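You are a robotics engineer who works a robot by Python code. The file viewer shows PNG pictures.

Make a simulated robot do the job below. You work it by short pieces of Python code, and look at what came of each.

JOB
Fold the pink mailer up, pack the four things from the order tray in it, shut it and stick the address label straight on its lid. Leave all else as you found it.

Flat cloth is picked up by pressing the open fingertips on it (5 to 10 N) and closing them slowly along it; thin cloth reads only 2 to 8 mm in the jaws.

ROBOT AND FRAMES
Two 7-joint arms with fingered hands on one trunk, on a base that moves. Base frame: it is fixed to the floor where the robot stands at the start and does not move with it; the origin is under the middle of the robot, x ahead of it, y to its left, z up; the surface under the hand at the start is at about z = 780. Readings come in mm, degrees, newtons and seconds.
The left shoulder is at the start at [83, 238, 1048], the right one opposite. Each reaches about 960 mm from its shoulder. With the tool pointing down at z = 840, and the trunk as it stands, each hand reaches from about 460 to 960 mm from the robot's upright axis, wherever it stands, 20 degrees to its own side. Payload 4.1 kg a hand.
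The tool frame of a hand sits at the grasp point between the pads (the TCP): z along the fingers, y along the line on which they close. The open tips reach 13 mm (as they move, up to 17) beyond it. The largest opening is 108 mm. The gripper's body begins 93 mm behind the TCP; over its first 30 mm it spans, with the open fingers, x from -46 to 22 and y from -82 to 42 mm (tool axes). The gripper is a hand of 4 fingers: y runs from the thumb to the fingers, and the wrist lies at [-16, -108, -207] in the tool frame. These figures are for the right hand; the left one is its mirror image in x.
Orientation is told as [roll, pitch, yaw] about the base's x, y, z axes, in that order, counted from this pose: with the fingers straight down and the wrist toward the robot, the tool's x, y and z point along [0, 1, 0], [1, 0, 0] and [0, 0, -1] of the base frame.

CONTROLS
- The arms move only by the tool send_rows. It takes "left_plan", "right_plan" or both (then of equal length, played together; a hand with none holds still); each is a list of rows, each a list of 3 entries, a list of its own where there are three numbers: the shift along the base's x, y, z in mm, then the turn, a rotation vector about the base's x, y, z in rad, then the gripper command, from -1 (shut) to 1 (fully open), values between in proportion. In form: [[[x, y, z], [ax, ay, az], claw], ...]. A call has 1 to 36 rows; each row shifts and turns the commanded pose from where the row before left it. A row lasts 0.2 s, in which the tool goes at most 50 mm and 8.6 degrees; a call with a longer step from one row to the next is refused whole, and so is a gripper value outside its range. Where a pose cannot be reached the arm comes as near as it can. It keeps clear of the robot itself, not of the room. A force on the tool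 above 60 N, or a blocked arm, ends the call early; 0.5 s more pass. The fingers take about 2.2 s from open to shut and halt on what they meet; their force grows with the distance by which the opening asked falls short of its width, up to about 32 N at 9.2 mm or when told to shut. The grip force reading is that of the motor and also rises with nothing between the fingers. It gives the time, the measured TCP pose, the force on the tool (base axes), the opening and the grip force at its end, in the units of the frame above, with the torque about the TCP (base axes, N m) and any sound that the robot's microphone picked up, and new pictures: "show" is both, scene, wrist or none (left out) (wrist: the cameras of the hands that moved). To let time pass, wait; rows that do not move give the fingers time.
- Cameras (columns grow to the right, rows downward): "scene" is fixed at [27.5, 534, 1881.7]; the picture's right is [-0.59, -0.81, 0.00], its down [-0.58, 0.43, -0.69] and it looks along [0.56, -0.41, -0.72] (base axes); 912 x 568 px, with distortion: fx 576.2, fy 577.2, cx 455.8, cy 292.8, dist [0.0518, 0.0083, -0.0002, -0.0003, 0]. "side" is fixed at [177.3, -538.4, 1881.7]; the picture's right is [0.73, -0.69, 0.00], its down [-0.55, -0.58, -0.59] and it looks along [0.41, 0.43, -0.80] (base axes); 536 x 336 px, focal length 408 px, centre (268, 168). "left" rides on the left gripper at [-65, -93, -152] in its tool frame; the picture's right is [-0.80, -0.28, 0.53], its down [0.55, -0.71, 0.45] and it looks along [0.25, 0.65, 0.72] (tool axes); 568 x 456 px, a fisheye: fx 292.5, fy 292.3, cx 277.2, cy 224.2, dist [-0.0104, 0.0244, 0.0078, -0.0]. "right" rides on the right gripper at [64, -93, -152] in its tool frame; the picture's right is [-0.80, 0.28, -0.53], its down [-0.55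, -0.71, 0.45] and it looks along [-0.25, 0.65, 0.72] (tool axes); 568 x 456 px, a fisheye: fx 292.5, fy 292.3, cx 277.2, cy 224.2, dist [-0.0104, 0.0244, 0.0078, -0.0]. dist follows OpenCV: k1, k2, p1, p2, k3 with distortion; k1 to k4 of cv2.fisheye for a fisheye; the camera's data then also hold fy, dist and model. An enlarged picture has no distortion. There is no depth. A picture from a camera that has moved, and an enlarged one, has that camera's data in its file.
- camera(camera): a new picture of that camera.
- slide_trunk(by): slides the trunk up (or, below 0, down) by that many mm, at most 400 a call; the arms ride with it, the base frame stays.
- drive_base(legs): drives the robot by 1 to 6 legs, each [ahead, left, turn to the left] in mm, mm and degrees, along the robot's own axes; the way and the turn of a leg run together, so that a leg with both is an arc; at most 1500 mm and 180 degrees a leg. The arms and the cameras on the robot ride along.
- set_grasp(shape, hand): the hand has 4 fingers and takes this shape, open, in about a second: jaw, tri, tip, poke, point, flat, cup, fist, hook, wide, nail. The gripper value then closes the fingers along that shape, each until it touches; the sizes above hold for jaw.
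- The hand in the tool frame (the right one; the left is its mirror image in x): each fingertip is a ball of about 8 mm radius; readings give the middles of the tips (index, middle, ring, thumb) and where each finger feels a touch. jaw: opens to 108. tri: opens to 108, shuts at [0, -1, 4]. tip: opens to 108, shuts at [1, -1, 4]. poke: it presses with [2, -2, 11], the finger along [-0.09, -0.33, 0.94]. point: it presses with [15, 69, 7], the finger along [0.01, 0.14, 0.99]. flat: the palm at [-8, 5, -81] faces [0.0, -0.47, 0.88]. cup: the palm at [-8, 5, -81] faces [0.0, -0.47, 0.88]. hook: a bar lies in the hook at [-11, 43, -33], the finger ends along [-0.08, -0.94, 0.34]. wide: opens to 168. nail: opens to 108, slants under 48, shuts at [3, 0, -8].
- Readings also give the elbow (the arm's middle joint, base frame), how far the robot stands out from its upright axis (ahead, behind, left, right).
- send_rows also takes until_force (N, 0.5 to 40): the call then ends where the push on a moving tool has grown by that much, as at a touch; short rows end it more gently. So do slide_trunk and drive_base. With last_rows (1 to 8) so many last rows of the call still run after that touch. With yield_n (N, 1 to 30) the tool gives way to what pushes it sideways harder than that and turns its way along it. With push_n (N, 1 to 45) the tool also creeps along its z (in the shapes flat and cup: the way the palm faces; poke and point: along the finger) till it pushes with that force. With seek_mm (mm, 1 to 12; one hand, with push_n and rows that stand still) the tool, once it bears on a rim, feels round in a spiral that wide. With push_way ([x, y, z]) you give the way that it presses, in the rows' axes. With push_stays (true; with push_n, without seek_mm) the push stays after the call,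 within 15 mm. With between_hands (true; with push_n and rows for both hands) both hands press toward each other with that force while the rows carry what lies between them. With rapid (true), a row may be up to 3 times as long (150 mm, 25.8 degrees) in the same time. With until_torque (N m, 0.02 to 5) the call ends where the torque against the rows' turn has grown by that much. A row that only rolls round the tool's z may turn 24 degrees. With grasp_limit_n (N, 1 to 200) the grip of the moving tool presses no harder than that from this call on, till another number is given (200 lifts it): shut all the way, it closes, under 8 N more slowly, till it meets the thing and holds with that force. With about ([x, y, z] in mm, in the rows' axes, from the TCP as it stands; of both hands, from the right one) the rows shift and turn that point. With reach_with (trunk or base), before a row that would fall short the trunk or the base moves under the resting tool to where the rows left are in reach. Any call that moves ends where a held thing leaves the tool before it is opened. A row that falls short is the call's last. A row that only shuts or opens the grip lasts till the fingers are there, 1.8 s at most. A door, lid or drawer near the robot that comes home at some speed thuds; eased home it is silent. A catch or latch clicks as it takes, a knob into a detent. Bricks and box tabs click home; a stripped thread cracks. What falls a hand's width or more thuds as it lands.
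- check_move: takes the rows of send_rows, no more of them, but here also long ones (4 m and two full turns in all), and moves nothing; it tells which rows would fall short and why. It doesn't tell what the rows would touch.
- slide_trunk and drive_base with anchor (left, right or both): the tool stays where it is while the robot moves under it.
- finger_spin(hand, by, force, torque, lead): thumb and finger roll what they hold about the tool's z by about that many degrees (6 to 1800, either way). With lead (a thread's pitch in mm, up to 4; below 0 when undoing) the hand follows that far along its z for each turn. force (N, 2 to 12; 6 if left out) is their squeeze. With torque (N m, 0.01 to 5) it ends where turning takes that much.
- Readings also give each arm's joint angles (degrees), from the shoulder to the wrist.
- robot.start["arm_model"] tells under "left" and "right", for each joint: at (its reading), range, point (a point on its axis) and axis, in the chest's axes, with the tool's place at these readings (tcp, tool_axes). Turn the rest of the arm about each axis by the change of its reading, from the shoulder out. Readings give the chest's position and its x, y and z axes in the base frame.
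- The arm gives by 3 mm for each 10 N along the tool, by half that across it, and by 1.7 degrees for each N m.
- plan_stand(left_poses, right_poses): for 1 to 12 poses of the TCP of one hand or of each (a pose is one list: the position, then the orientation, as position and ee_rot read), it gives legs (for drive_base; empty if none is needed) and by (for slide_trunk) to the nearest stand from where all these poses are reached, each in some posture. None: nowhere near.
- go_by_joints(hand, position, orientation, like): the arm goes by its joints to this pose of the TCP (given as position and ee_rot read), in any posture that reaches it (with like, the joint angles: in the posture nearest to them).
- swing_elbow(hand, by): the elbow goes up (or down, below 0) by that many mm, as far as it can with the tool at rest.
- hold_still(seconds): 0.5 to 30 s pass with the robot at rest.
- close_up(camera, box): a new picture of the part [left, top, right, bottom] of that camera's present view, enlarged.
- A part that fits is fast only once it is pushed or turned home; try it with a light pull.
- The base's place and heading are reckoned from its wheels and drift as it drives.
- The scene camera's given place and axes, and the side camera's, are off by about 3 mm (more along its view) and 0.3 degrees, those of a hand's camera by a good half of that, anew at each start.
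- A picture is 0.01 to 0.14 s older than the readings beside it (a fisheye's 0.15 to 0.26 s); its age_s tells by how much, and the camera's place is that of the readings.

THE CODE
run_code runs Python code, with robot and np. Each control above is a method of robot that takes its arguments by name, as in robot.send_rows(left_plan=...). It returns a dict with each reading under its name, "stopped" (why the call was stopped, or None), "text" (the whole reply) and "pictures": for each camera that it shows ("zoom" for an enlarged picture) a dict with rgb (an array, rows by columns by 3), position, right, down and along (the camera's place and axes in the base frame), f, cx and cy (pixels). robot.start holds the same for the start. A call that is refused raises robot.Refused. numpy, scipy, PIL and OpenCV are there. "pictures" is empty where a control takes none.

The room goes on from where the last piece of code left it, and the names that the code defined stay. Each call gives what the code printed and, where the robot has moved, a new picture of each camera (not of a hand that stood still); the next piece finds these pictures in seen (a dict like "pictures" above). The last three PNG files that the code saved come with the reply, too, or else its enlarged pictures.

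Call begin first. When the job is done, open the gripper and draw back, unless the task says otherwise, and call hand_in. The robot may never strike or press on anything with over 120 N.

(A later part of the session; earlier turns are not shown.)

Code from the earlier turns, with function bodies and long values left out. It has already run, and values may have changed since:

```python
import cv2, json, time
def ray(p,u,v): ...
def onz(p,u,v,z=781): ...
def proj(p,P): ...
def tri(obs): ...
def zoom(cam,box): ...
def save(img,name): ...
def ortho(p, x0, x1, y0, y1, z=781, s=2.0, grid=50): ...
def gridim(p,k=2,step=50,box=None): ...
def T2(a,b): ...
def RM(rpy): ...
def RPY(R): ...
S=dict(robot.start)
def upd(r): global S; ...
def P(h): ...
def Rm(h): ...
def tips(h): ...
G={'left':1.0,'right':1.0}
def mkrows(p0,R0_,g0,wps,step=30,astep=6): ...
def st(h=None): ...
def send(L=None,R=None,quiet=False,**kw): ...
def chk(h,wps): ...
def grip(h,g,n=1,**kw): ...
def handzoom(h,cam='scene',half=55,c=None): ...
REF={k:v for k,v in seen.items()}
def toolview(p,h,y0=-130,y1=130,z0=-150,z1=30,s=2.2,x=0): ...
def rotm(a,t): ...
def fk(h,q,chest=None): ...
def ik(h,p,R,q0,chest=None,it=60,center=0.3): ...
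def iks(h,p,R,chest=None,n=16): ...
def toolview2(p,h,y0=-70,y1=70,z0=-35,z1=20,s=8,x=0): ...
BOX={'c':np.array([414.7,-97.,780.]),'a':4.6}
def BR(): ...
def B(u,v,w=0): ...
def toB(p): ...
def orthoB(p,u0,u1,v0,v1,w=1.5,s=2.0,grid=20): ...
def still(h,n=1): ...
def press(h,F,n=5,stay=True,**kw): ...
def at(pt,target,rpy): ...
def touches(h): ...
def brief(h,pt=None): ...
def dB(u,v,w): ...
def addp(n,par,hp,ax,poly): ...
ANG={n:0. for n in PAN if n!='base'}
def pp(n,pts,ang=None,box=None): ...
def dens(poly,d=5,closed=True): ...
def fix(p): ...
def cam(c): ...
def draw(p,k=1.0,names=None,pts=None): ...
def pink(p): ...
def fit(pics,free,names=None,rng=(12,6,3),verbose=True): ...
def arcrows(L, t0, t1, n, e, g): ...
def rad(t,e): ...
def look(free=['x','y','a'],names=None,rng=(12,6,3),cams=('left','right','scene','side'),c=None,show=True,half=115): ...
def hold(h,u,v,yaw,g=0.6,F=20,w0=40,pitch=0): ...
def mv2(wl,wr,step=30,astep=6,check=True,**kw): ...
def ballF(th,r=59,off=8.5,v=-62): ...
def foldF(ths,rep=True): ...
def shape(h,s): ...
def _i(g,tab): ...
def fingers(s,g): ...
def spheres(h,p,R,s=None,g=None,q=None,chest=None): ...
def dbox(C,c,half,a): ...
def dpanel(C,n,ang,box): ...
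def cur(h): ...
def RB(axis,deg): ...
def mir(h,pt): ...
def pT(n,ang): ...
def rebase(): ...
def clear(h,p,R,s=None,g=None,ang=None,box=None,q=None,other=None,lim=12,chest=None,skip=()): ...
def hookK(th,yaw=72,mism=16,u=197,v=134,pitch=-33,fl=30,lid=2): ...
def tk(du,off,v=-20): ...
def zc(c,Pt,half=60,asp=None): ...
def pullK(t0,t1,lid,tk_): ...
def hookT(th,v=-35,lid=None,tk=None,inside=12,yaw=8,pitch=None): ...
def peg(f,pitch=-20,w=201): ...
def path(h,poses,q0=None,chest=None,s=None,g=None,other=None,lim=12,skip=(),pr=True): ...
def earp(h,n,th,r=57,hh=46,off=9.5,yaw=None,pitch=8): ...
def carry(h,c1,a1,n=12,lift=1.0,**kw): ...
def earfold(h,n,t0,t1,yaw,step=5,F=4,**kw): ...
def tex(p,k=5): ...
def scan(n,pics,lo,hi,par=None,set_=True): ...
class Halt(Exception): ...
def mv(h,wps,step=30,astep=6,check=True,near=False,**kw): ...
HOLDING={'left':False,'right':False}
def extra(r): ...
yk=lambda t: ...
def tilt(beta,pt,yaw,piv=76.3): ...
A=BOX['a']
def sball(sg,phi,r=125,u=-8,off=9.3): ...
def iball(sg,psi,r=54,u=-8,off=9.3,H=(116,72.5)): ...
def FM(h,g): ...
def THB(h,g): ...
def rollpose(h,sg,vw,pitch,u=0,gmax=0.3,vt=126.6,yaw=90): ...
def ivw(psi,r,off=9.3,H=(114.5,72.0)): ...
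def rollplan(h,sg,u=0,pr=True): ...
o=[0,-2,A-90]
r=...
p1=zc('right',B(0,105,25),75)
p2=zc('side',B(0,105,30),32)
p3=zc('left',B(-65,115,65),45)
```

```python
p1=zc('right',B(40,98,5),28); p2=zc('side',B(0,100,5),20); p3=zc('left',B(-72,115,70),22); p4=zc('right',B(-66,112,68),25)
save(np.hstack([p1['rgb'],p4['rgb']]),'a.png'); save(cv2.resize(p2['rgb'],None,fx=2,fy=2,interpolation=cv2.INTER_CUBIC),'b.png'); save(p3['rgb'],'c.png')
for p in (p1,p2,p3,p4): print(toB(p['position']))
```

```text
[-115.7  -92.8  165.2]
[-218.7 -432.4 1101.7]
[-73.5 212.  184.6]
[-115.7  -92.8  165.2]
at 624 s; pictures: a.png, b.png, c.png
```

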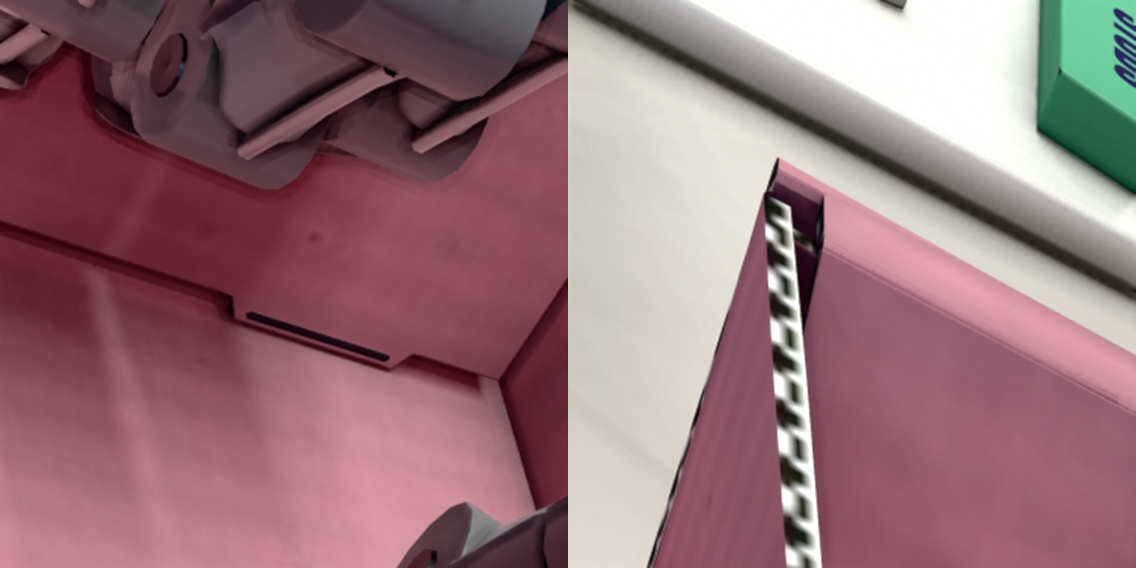

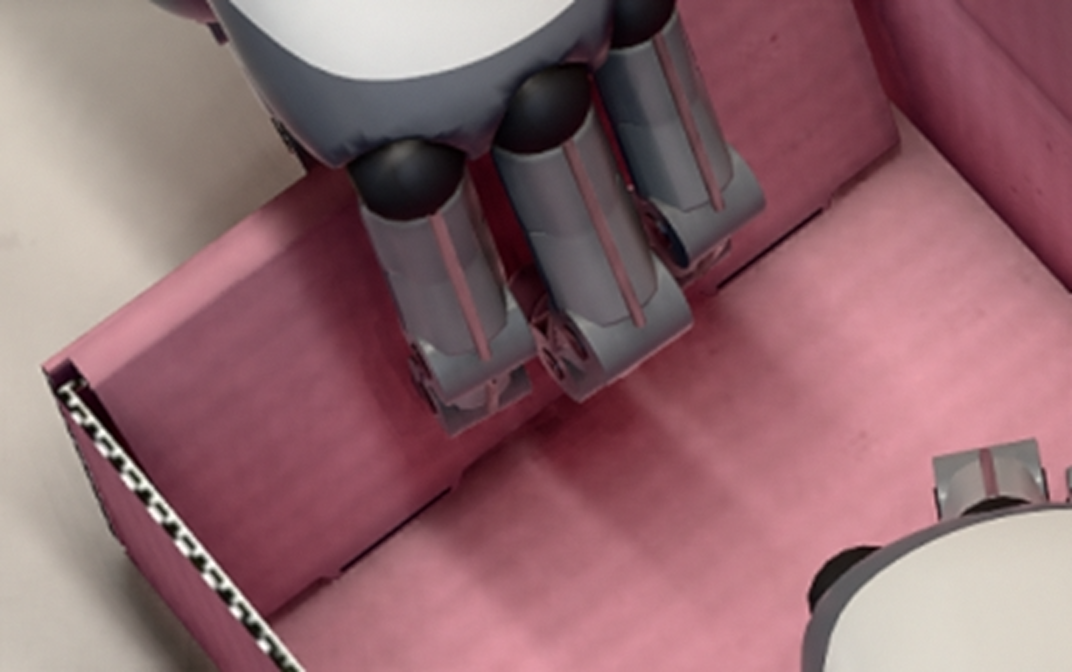

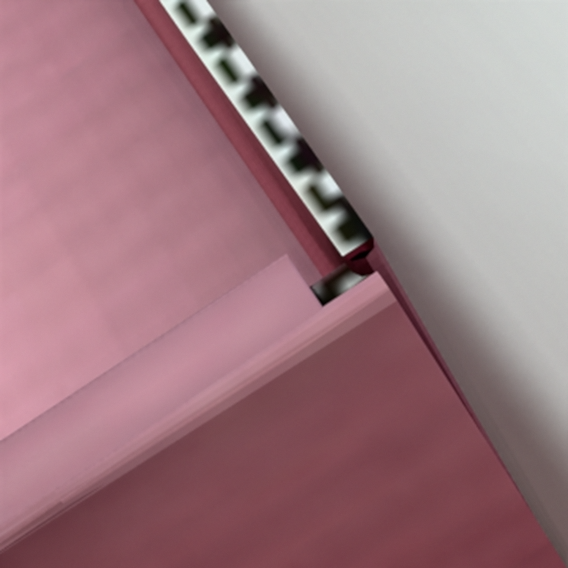

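```python
def sounds(r):
    return [l for l in r['text'].split('\n') if any(k in l.lower() for k in ('sound','click','crack','thud','heard'))]
ab=(B(-9,121,33)-P('left')).tolist()
for k in range(5):
    rv=(dB(1,0,0)*np.radians(-1.0)).tolist()
    r=send(L=[[[0,0,0.3],rv,-1],[[0,0,0.3],rv,-1],[[0,0,0],[0,0,0],-1]],quiet=True,grasp_limit_n=30,about=(B(-9,121,33)-P('left')).tolist()); brief('left'); print(S['left_wrist_torque'],S['left_grip_force'],sounds(r))
    if r['stopped'] or S['left_gripper_width']<12 or S['left_contact_force'][2]<-7: break
p1=zc('right',B(0,105,25),75); save(p1['rgb'],'a.png'); brief('right')
```

```text
Traceback (most recent call last):
  File "code92", line 5, in <module>
    rv=(dB(1,0,0)*np.radians(-1.0)).tolist()
        ~~~~~~~~~^~~~~~~~~~~~~~~~~
TypeError: can't multiply sequence by non-int of type 'numpy.float64'
at 624 s; pictures: none, as the robot has not moved
```

```python
print(dB(1,0,0))
for k in range(5):
    rv=(np.array(dB(1,0,0))*np.radians(-1.0)).tolist()
    r=send(L=[[[0,0,0.3],rv,-1],[[0,0,0.3],rv,-1],[[0,0,0],[0,0,0],-1]],quiet=True,grasp_limit_n=30,about=(B(-9,121,33)-P('left')).tolist()); brief('left'); print(S['left_wrist_torque'],S['left_grip_force'],sounds(r))
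    if r['stopped'] or S['left_gripper_width']<12 or S['left_contact_force'][2]<-7: break
p1=zc('right',B(0,105,25),75); save(p1['rgb'],'a.png'); brief('right')
```

```text
[0.9995673240542099, -0.029413681903256248, 0.0]
L B [ -8.8 113.9  35. ] F [  0.3 -12.2   2. ] touch [[-18.8, 99.5, 31.0], [0.6, 99.6, 30.9], [18.4, 101.1, 34.5], [-8.7, 122.0, 32.7]] w 19.3
[-0.24, 0.06, -0.03] 30.4 []
L B [ -8.8 114.3  34.8] F [ 0.6 -9.2  0.7] touch [[-19.3, 99.2, 31.5], [1.1, 100.1, 32.5], [17.7, 100.6, 35.0], [-7.9, 120.9, 31.4]] w 19.4
[-0.15, -0.01, -0.03] 29.9 []
L B [ -9.5 116.8  34.7] F [ 0.4 -7.3  0.2] touch [[-18.2, 103.9, 31.0], [0.3, 103.9, 32.7], [18.5, 104.5, 36.2], [-10.3, 122.9, 32.4]] w 18.8
[-0.08, 0.04, -0.14] 29.9 []
L B [-10.2 117.1  35.2] F [-1.5 -5.1  0. ] touch [[-17.9, 105.8, 32.4], [-0.1, 105.8, 34.0], [17.8, 108.0, 37.2], [-11.4, 121.7, 32.5]] w 16.5
[-0.04, 0.04, -0.13] 29.9 []
L B [ -9.1 120.6  35.3] F [-0.2 -2.1 -0.6] touch [[-16.7, 114.0, 34.2], [1.0, 113.6, 33.6], [18.7, 113.0, 39.0], [-10.1, 122.3, 33.3]] w 10.1
[0.04, -0.03, -0.11] 30.3 []
R B [-13.6 -45.7  14.6] F [ 0.  -1.  24.9] touch [[0.9, 3.5, 3.8], [21.1, -8.9, 3.1], None, [-39.2, -93.2, 3.4]] w 77.9
at 629 s; pictures: scene, left, side, a.png
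```

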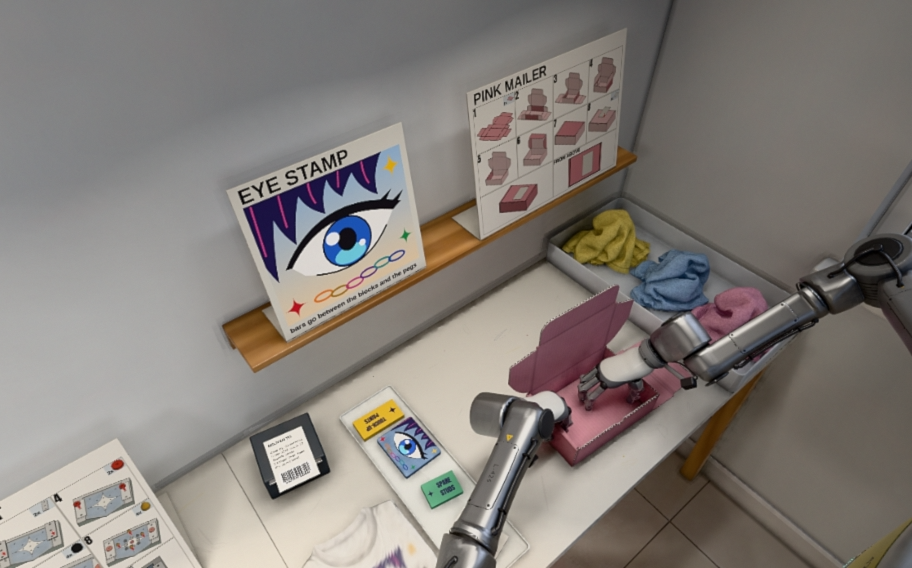

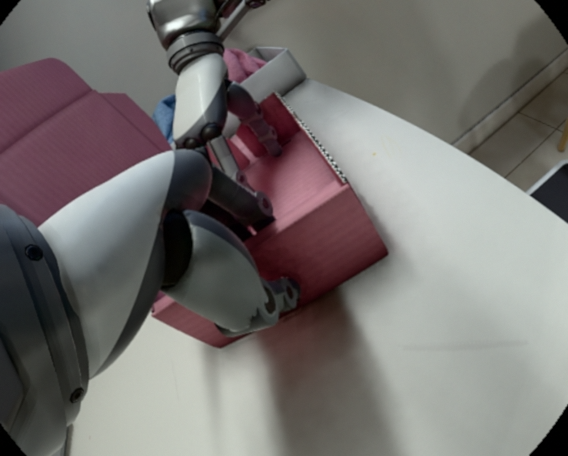

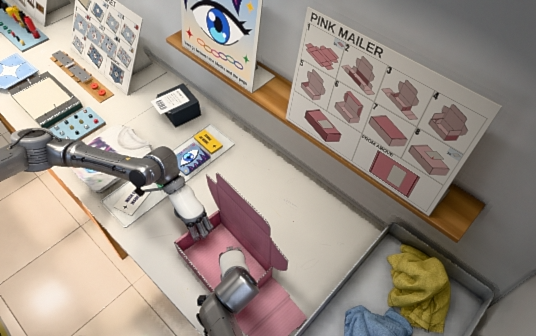

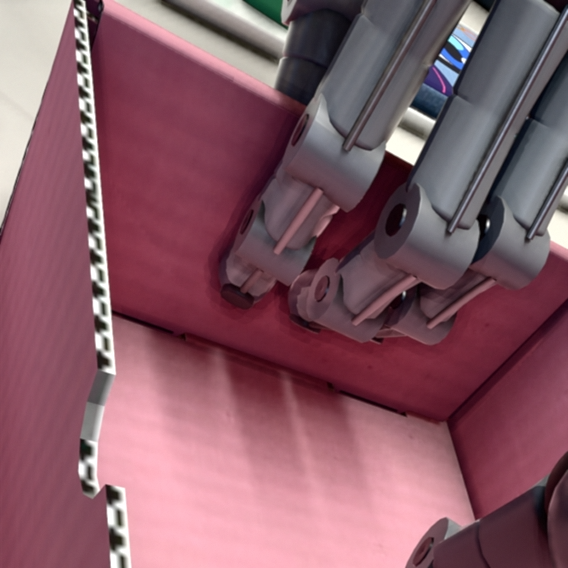

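```python
for k in range(3):
    rv=(np.array(dB(1,0,0))*np.radians(-0.6)).tolist()
    r=send(L=[[dB(0,0.4,0),rv,-1],[dB(0,0.4,0),rv,-1],[[0,0,0],[0,0,0],-1],[[0,0,0],[0,0,0],-1]],quiet=True,grasp_limit_n=200,about=(B(-9,121,33)-P('left')).tolist()); brief('left'); print(S['left_wrist_torque'],S['left_grip_force'],sounds(r)); extra(r)
    if r['stopped'] or S['left_gripper_width']<7.5 or S['left_contact_force'][2]<-7: break
p1=zc('right',B(40,108,5),28); p2=zc('side',B(0,105,5),20); p4=zc('right',B(-66,112,68),25)
save(np.hstack([p1['rgb'],p4['rgb']]),'a.png'); save(cv2.resize(p2['rgb'],None,fx=2,fy=2,interpolation=cv2.INTER_CUBIC),'b.png')
```

```text
L B [ -8.  119.2  36. ] F [-0.6 -3.5  0.8] touch [[-16.4, 112.0, 34.4], [2.6, 111.9, 35.2], [19.9, 111.8, 39.0], [-9.0, 121.9, 33.5]] w 8.1
[0.03, 0.03, -0.04] 31.8 []
L B [ -8.  119.4  36.1] F [-0.5 -6.5  0.5] touch [[-16.1, 112.3, 35.7], [1.4, 112.7, 35.5], [19.0, 111.7, 39.0], [-9.1, 122.1, 32.7]] w 8.0
[0.04, -0.02, -0.08] 32.4 []
L B [ -8.1 119.7  36.2] F [ 1.9 -6.6 -0.2] touch [[-16.5, 112.3, 34.5], [1.0, 112.7, 36.2], [19.2, 112.1, 39.0], [-9.1, 122.3, 33.6]] w 7.4
[0.11, -0.05, -0.05] 31.5 []
at 633 s; pictures: scene, left, side, a.png, b.png
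```

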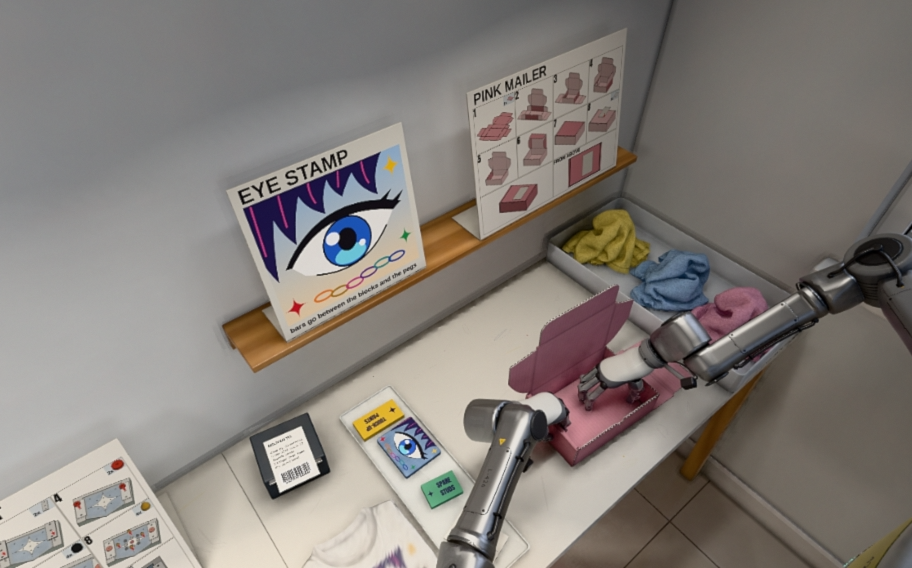

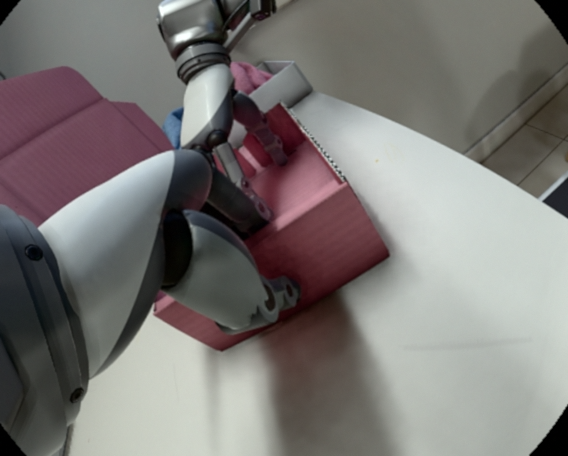

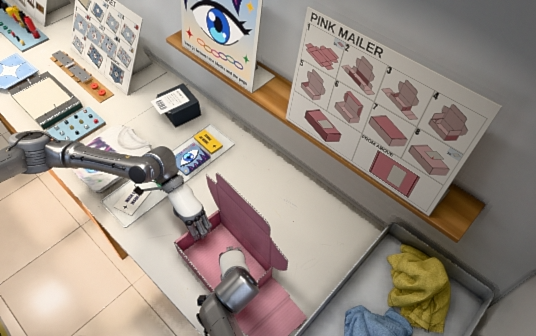

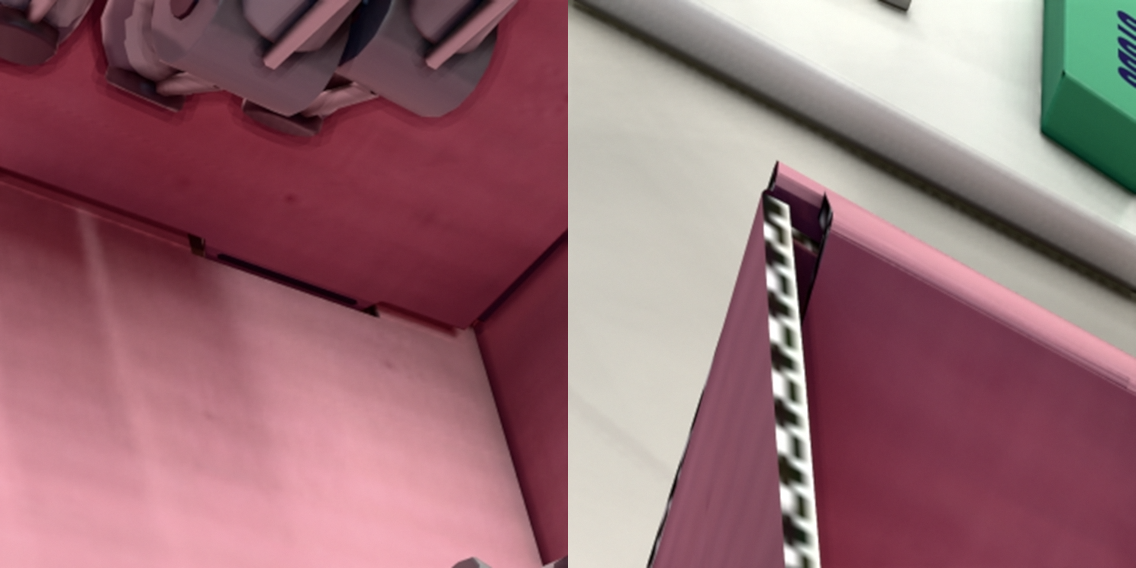

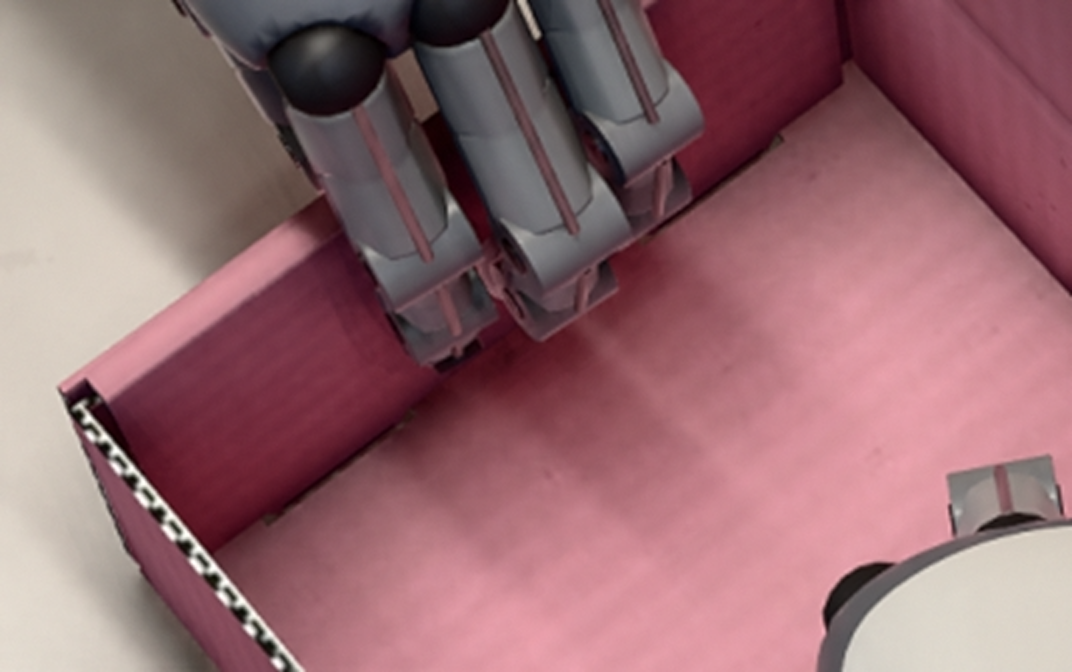

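```python
for k in range(5):
    rv=(np.array(dB(1,0,0))*np.radians(1.2)).tolist()
    r=send(L=[[dB(0,-0.1,-0.3),rv,-1],[dB(0,-0.1,-0.3),rv,-1],[[0,0,0],[0,0,0],-1]],quiet=True,about=(B(-9,121,33)-P('left')).tolist()); brief('left'); print(S['left_wrist_torque'],S['left_grip_force'],sounds(r)); extra(r)
    if r['stopped'] or S['left_contact_force'][2]>10 or sounds(r): break
p1=zc('right',B(40,108,5),28); p2=zc('side',B(0,105,5),20); p4=zc('right',B(-66,112,68),25)
save(np.hstack([p1['rgb'],p4['rgb']]),'a.png'); save(cv2.resize(p2['rgb'],None,fx=2,fy=2,interpolation=cv2.INTER_CUBIC),'b.png')
```

```text
L B [ -8.2 119.3  36.2] F [ 0.3 -6.4  0. ] touch [[-16.5, 111.9, 34.9], [2.0, 112.1, 35.2], [18.5, 111.8, 38.7], [-9.5, 121.6, 32.9]] w 8.5
[0.05, 0.0, 0.01] 32.4 []
L B [ -8.3 119.3  36.1] F [-0.6 -7.6  1. ] touch [[-16.6, 112.2, 35.0], [1.1, 111.8, 36.1], [18.7, 112.5, 37.9], [-9.7, 122.1, 33.5]] w 8.6
[0.01, 0.0, -0.03] 32.2 []
L B [ -9.6 118.3  35.7] F [-0.5 -5.5 -0.1] touch [[-10.6, 110.4, 33.8], [-3.5, 109.0, 35.1], [17.3, 111.4, 38.2], [-9.8, 121.0, 33.1]] w 9.4
[0.01, -0.02, -0.23] 31.8 []
L B [ -7.6 119.9  36.4] F [ 0.  -4.5  0.5] touch [[-18.6, 113.2, 34.0], [1.0, 113.9, 35.2], [19.7, 114.0, 38.1], [-8.3, 122.3, 34.2]] w 8.3
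[-0.04, -0.01, 0.04] 32.0 []
L B [ -7.7 119.5  36.5] F [ 1.4 -3.3  0.9] touch [[-17.1, 113.8, 34.4], [1.0, 113.3, 34.7], [19.2, 113.6, 38.5], [-8.8, 123.2, 33.4]] w 8.0
[-0.04, 0.03, 0.06] 31.8 []
at 639 s; pictures: scene, left, side, a.png, b.png
```

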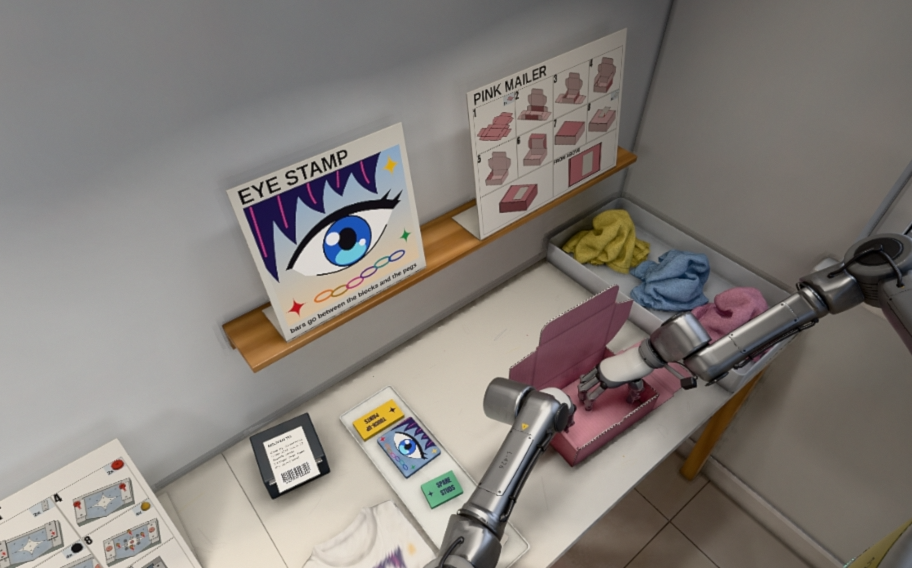

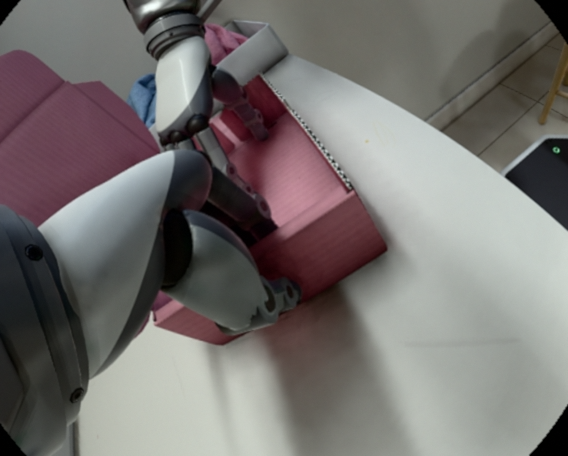

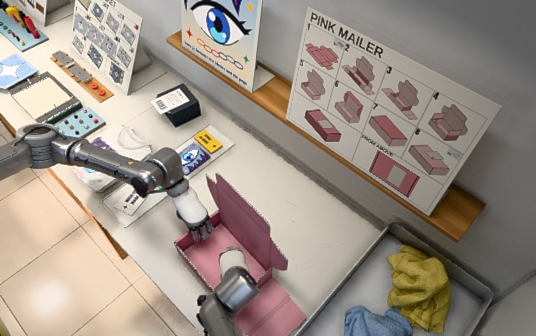

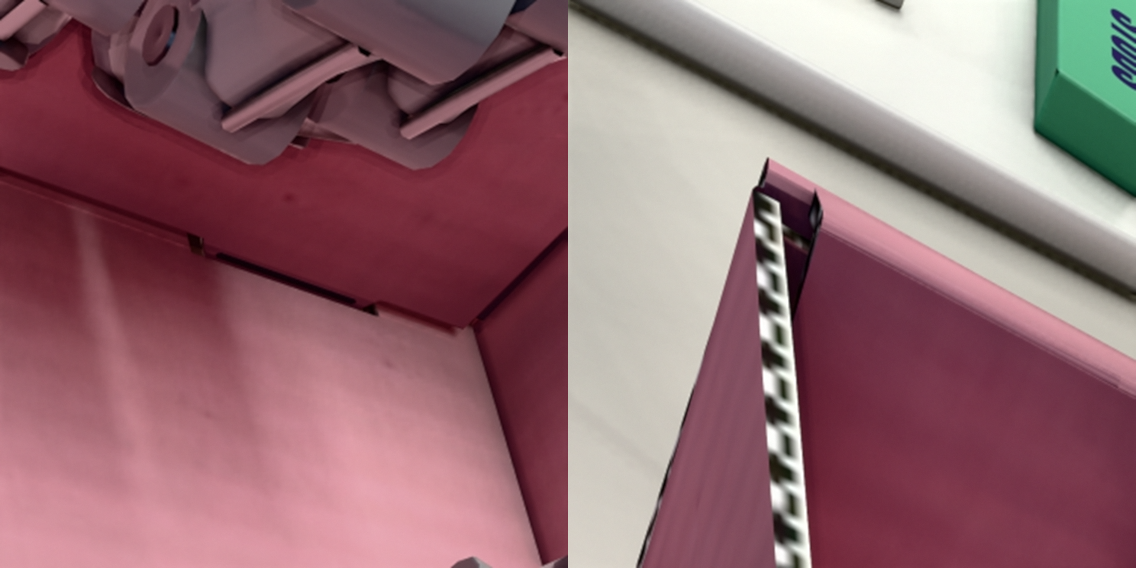

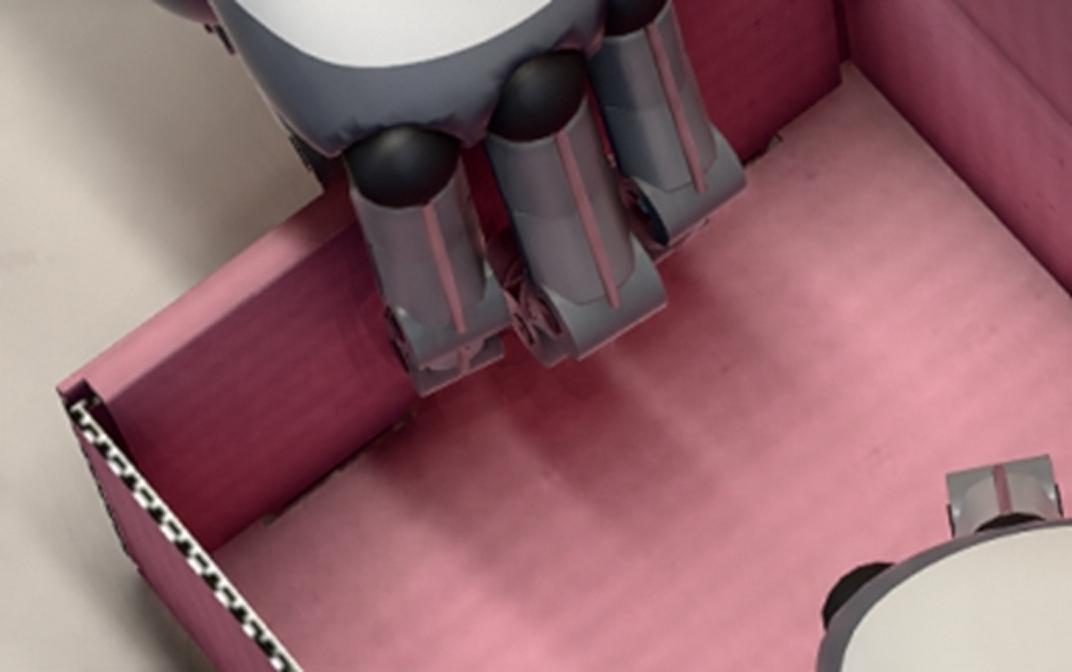

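```python
p1=zc('right',B(40,108,3),16)
save(gridim(p1,k=1.6,step=50),'a.png')
z=REF['z_card']['rgb'] if isinstance(REF['z_card'],dict) else REF['z_card']
print(z.shape)
pc=zoom('side',[440,105,500,175]) 
pc=zoom('scene',[475,145,530,200])
save(pc['rgb'],'b.png')
p5=zc('right',B(-45,108,3),16); save(gridim(p5,k=1.6,step=50),'c.png')
```

```text
(572, 912, 3)
at 639 s; pictures: a.png, b.png, c.png
```

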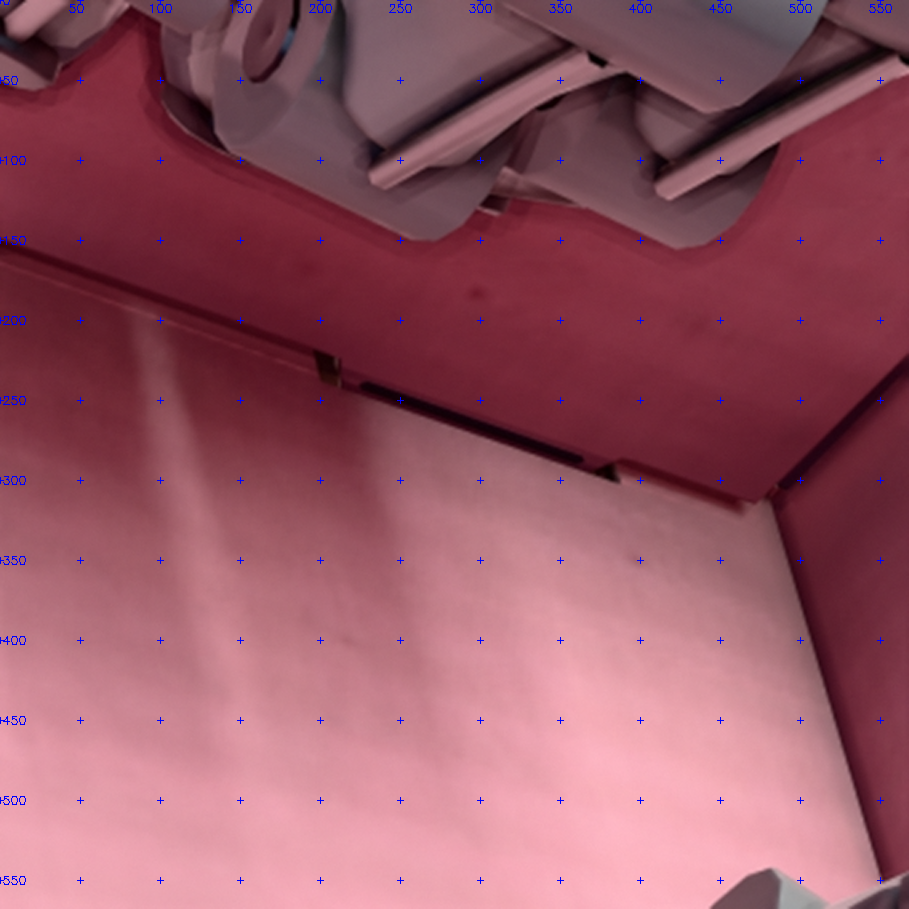

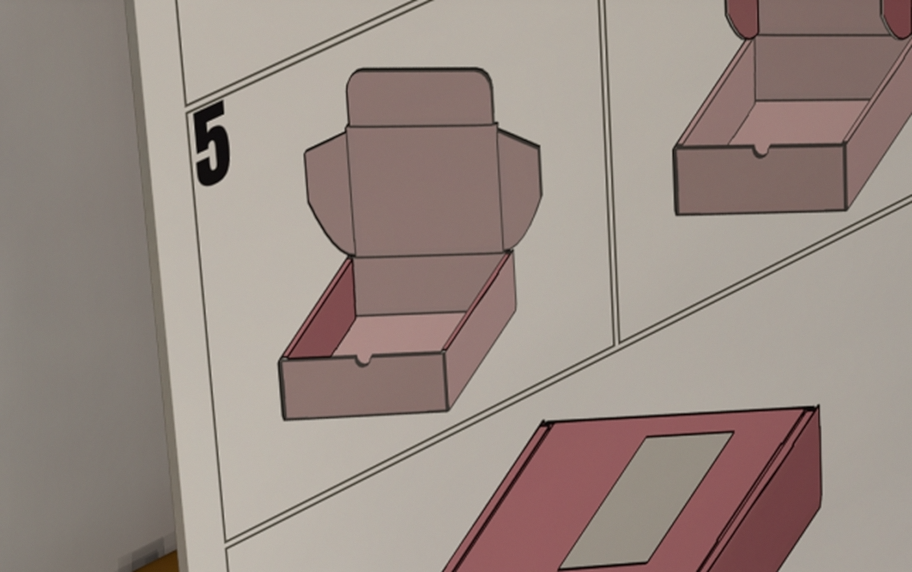

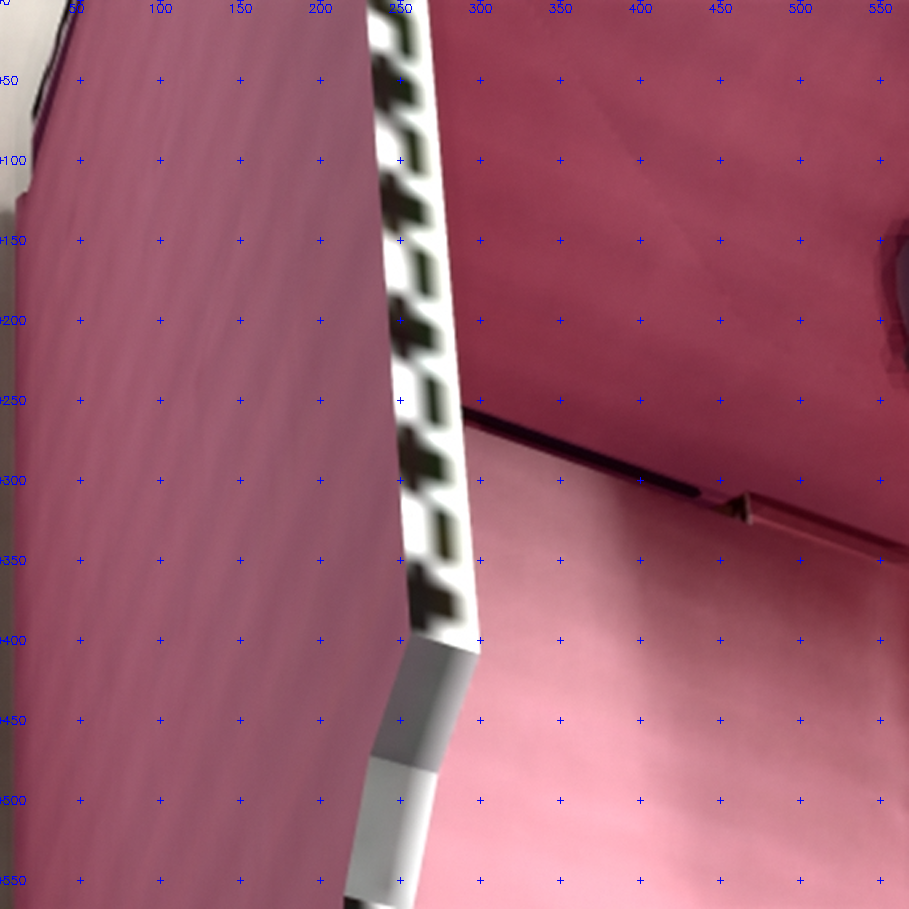

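```python
HOLDING['left']=False
for g in (-0.87,-0.8,-0.72,-0.6):
    r=grip('left',g,n=3,quiet=True); brief('left'); print(S['left_grip_force'],sounds(r))
    if r['stopped']: print(r['text'][-300:])
p1=zc('right',B(40,108,5),28); p2=zc('side',B(0,105,5),20); p4=zc('right',B(-66,112,68),25)
save(np.hstack([p1['rgb'],p4['rgb']]),'a.png'); save(cv2.resize(p2['rgb'],None,fx=2,fy=2,interpolation=cv2.INTER_CUBIC),'b.png')
```

```text
L B [ -8.  119.6  36.7] F [-0.7 -4.2  1.6] touch [[-18.0, 113.6, 31.9], [1.1, 113.7, 33.5], [18.2, 113.7, 37.0], [-9.0, 123.2, 32.9]] w 9.5
1.4 ['heard: click, click']
L B [ -8.9 118.9  35.5] F [ 0.7 -2.5  1.3] touch [[-18.7, 111.8, 32.0], [-0.6, 111.8, 32.7], [17.5, 111.5, 36.4], None] w 11.0
0.0 []
L B [ -8.7 120.9  34.1] F [ 0.9 -1.3  0. ] touch [None, [0.4, 112.8, 30.9], None, None] w 16.9
0.0 []
L B [ -8.7 120.8  34.2] F [ 0.3  0.1 -0.1] touch None w 20.1
0.0 []
at 643 s; pictures: scene, left, side, a.png, b.png
```

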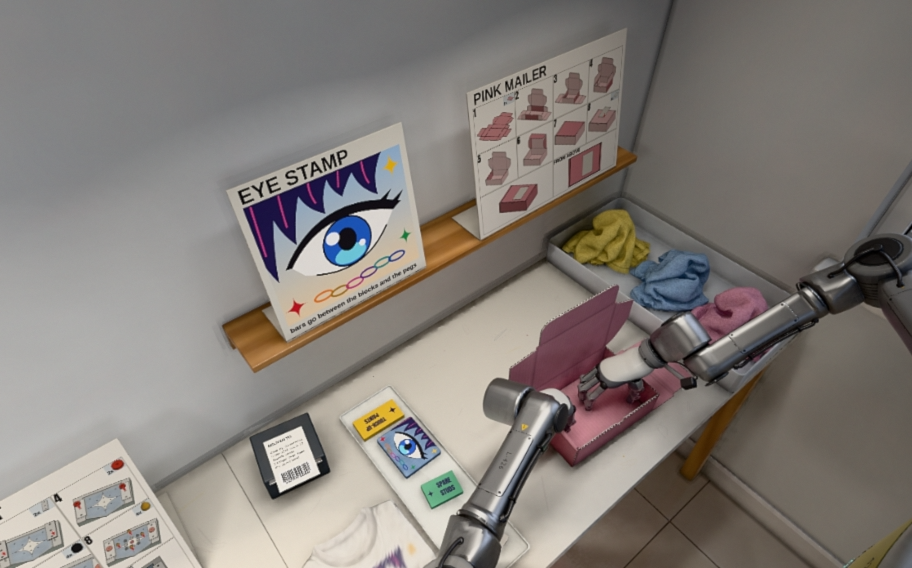

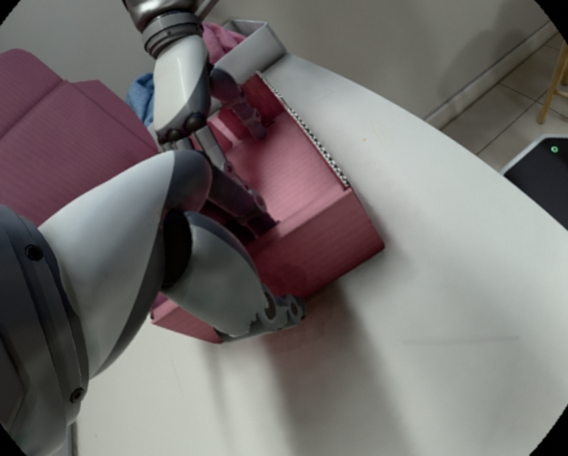

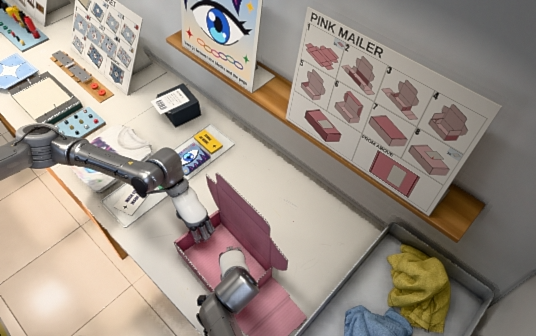

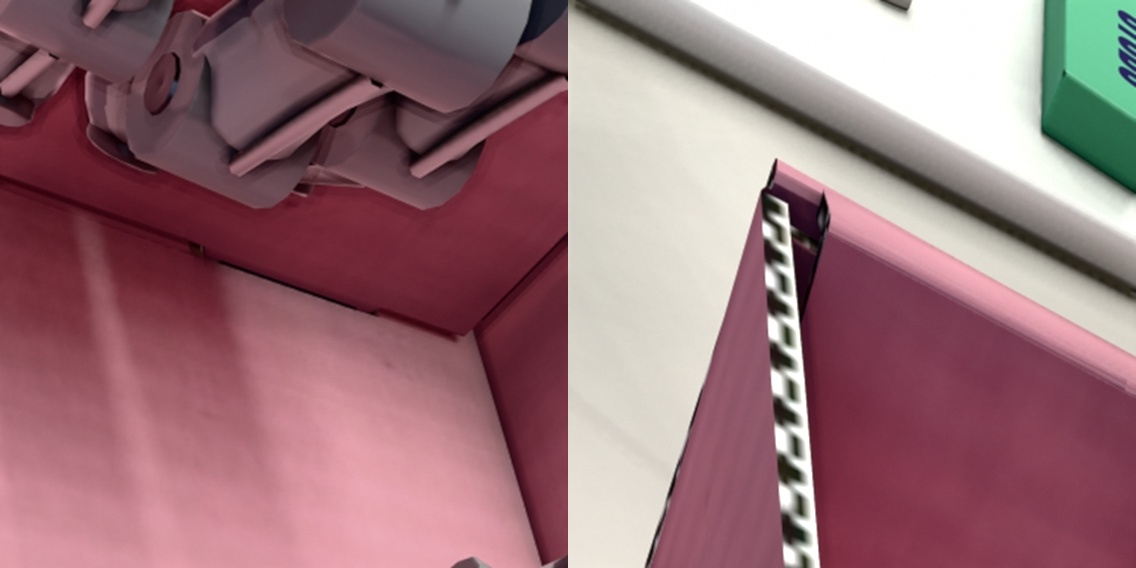

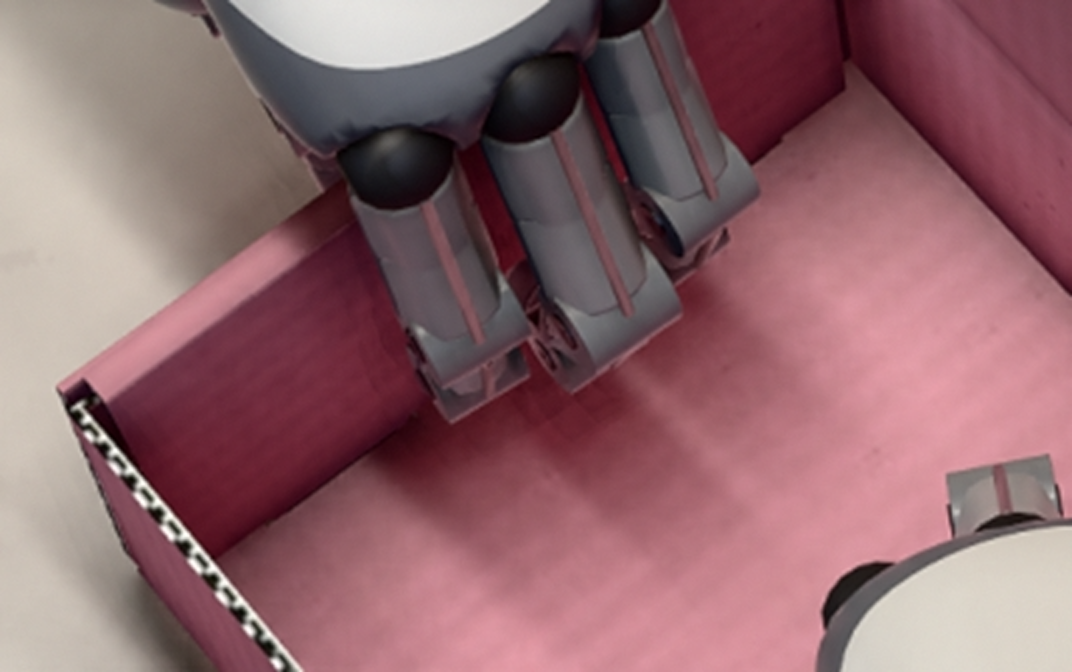

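```python
ANG.update(sL=90,tL=92,iL=88)
mv('right',[(P('right')+[0,0,25],None)],step=8,quiet=True); mv('right',[(B(-20,-70,130),None),(B(-40,-130,170),[0,0,A+58])],quiet=True); brief('right')
mv('left',[(B(-9,117.5,42),[0,0,A-90],-0.6)],step=4,until_force=4,quiet=True)
r=grip('left',-1,n=2,grasp_limit_n=14,quiet=True); HOLDING['left']=True; brief('left'); print(sounds(r))
carry('left',(412,22),2.0,n=16,lift=1.0,until_force=8)
pics=look(free=['x','y','a'],rng=(20,10,5,3))
print(BOX)
```

```text
>> stopped in row 3 (right hand): the held thing left the tool; the commanded pose is now the measured one
R B [ -40.2 -128.8  169.2] F [ 0.4  0.6 -1.6] touch None w 79.9
L B [-11.8 118.2  43. ] F [-0.1  0.2  0.9] touch [[-20.2, 114.6, 38.6], [-1.9, 114.6, 38.5], [14.8, 114.8, 42.3], [-12.0, 125.1, 39.5]] w 3.1
[]
L B [-10.6 118.1  43.7] F [-0.4  0.9  0.9] touch [[-19.2, 114.8, 39.8], [-0.1, 115.9, 39.0], [15.7, 115.7, 43.4], [-10.8, 124.9, 39.8]] w 2.8
fit {'x': 414.8, 'y': 24.4, 'a': 3.7} n 832 med 1.03
{'c': array([414.8,  24.4, 780. ]), 'a': np.float64(3.7292138489874675)}
at 658 s; pictures: scene, right, left, side, a.png, b.png, c.png
```

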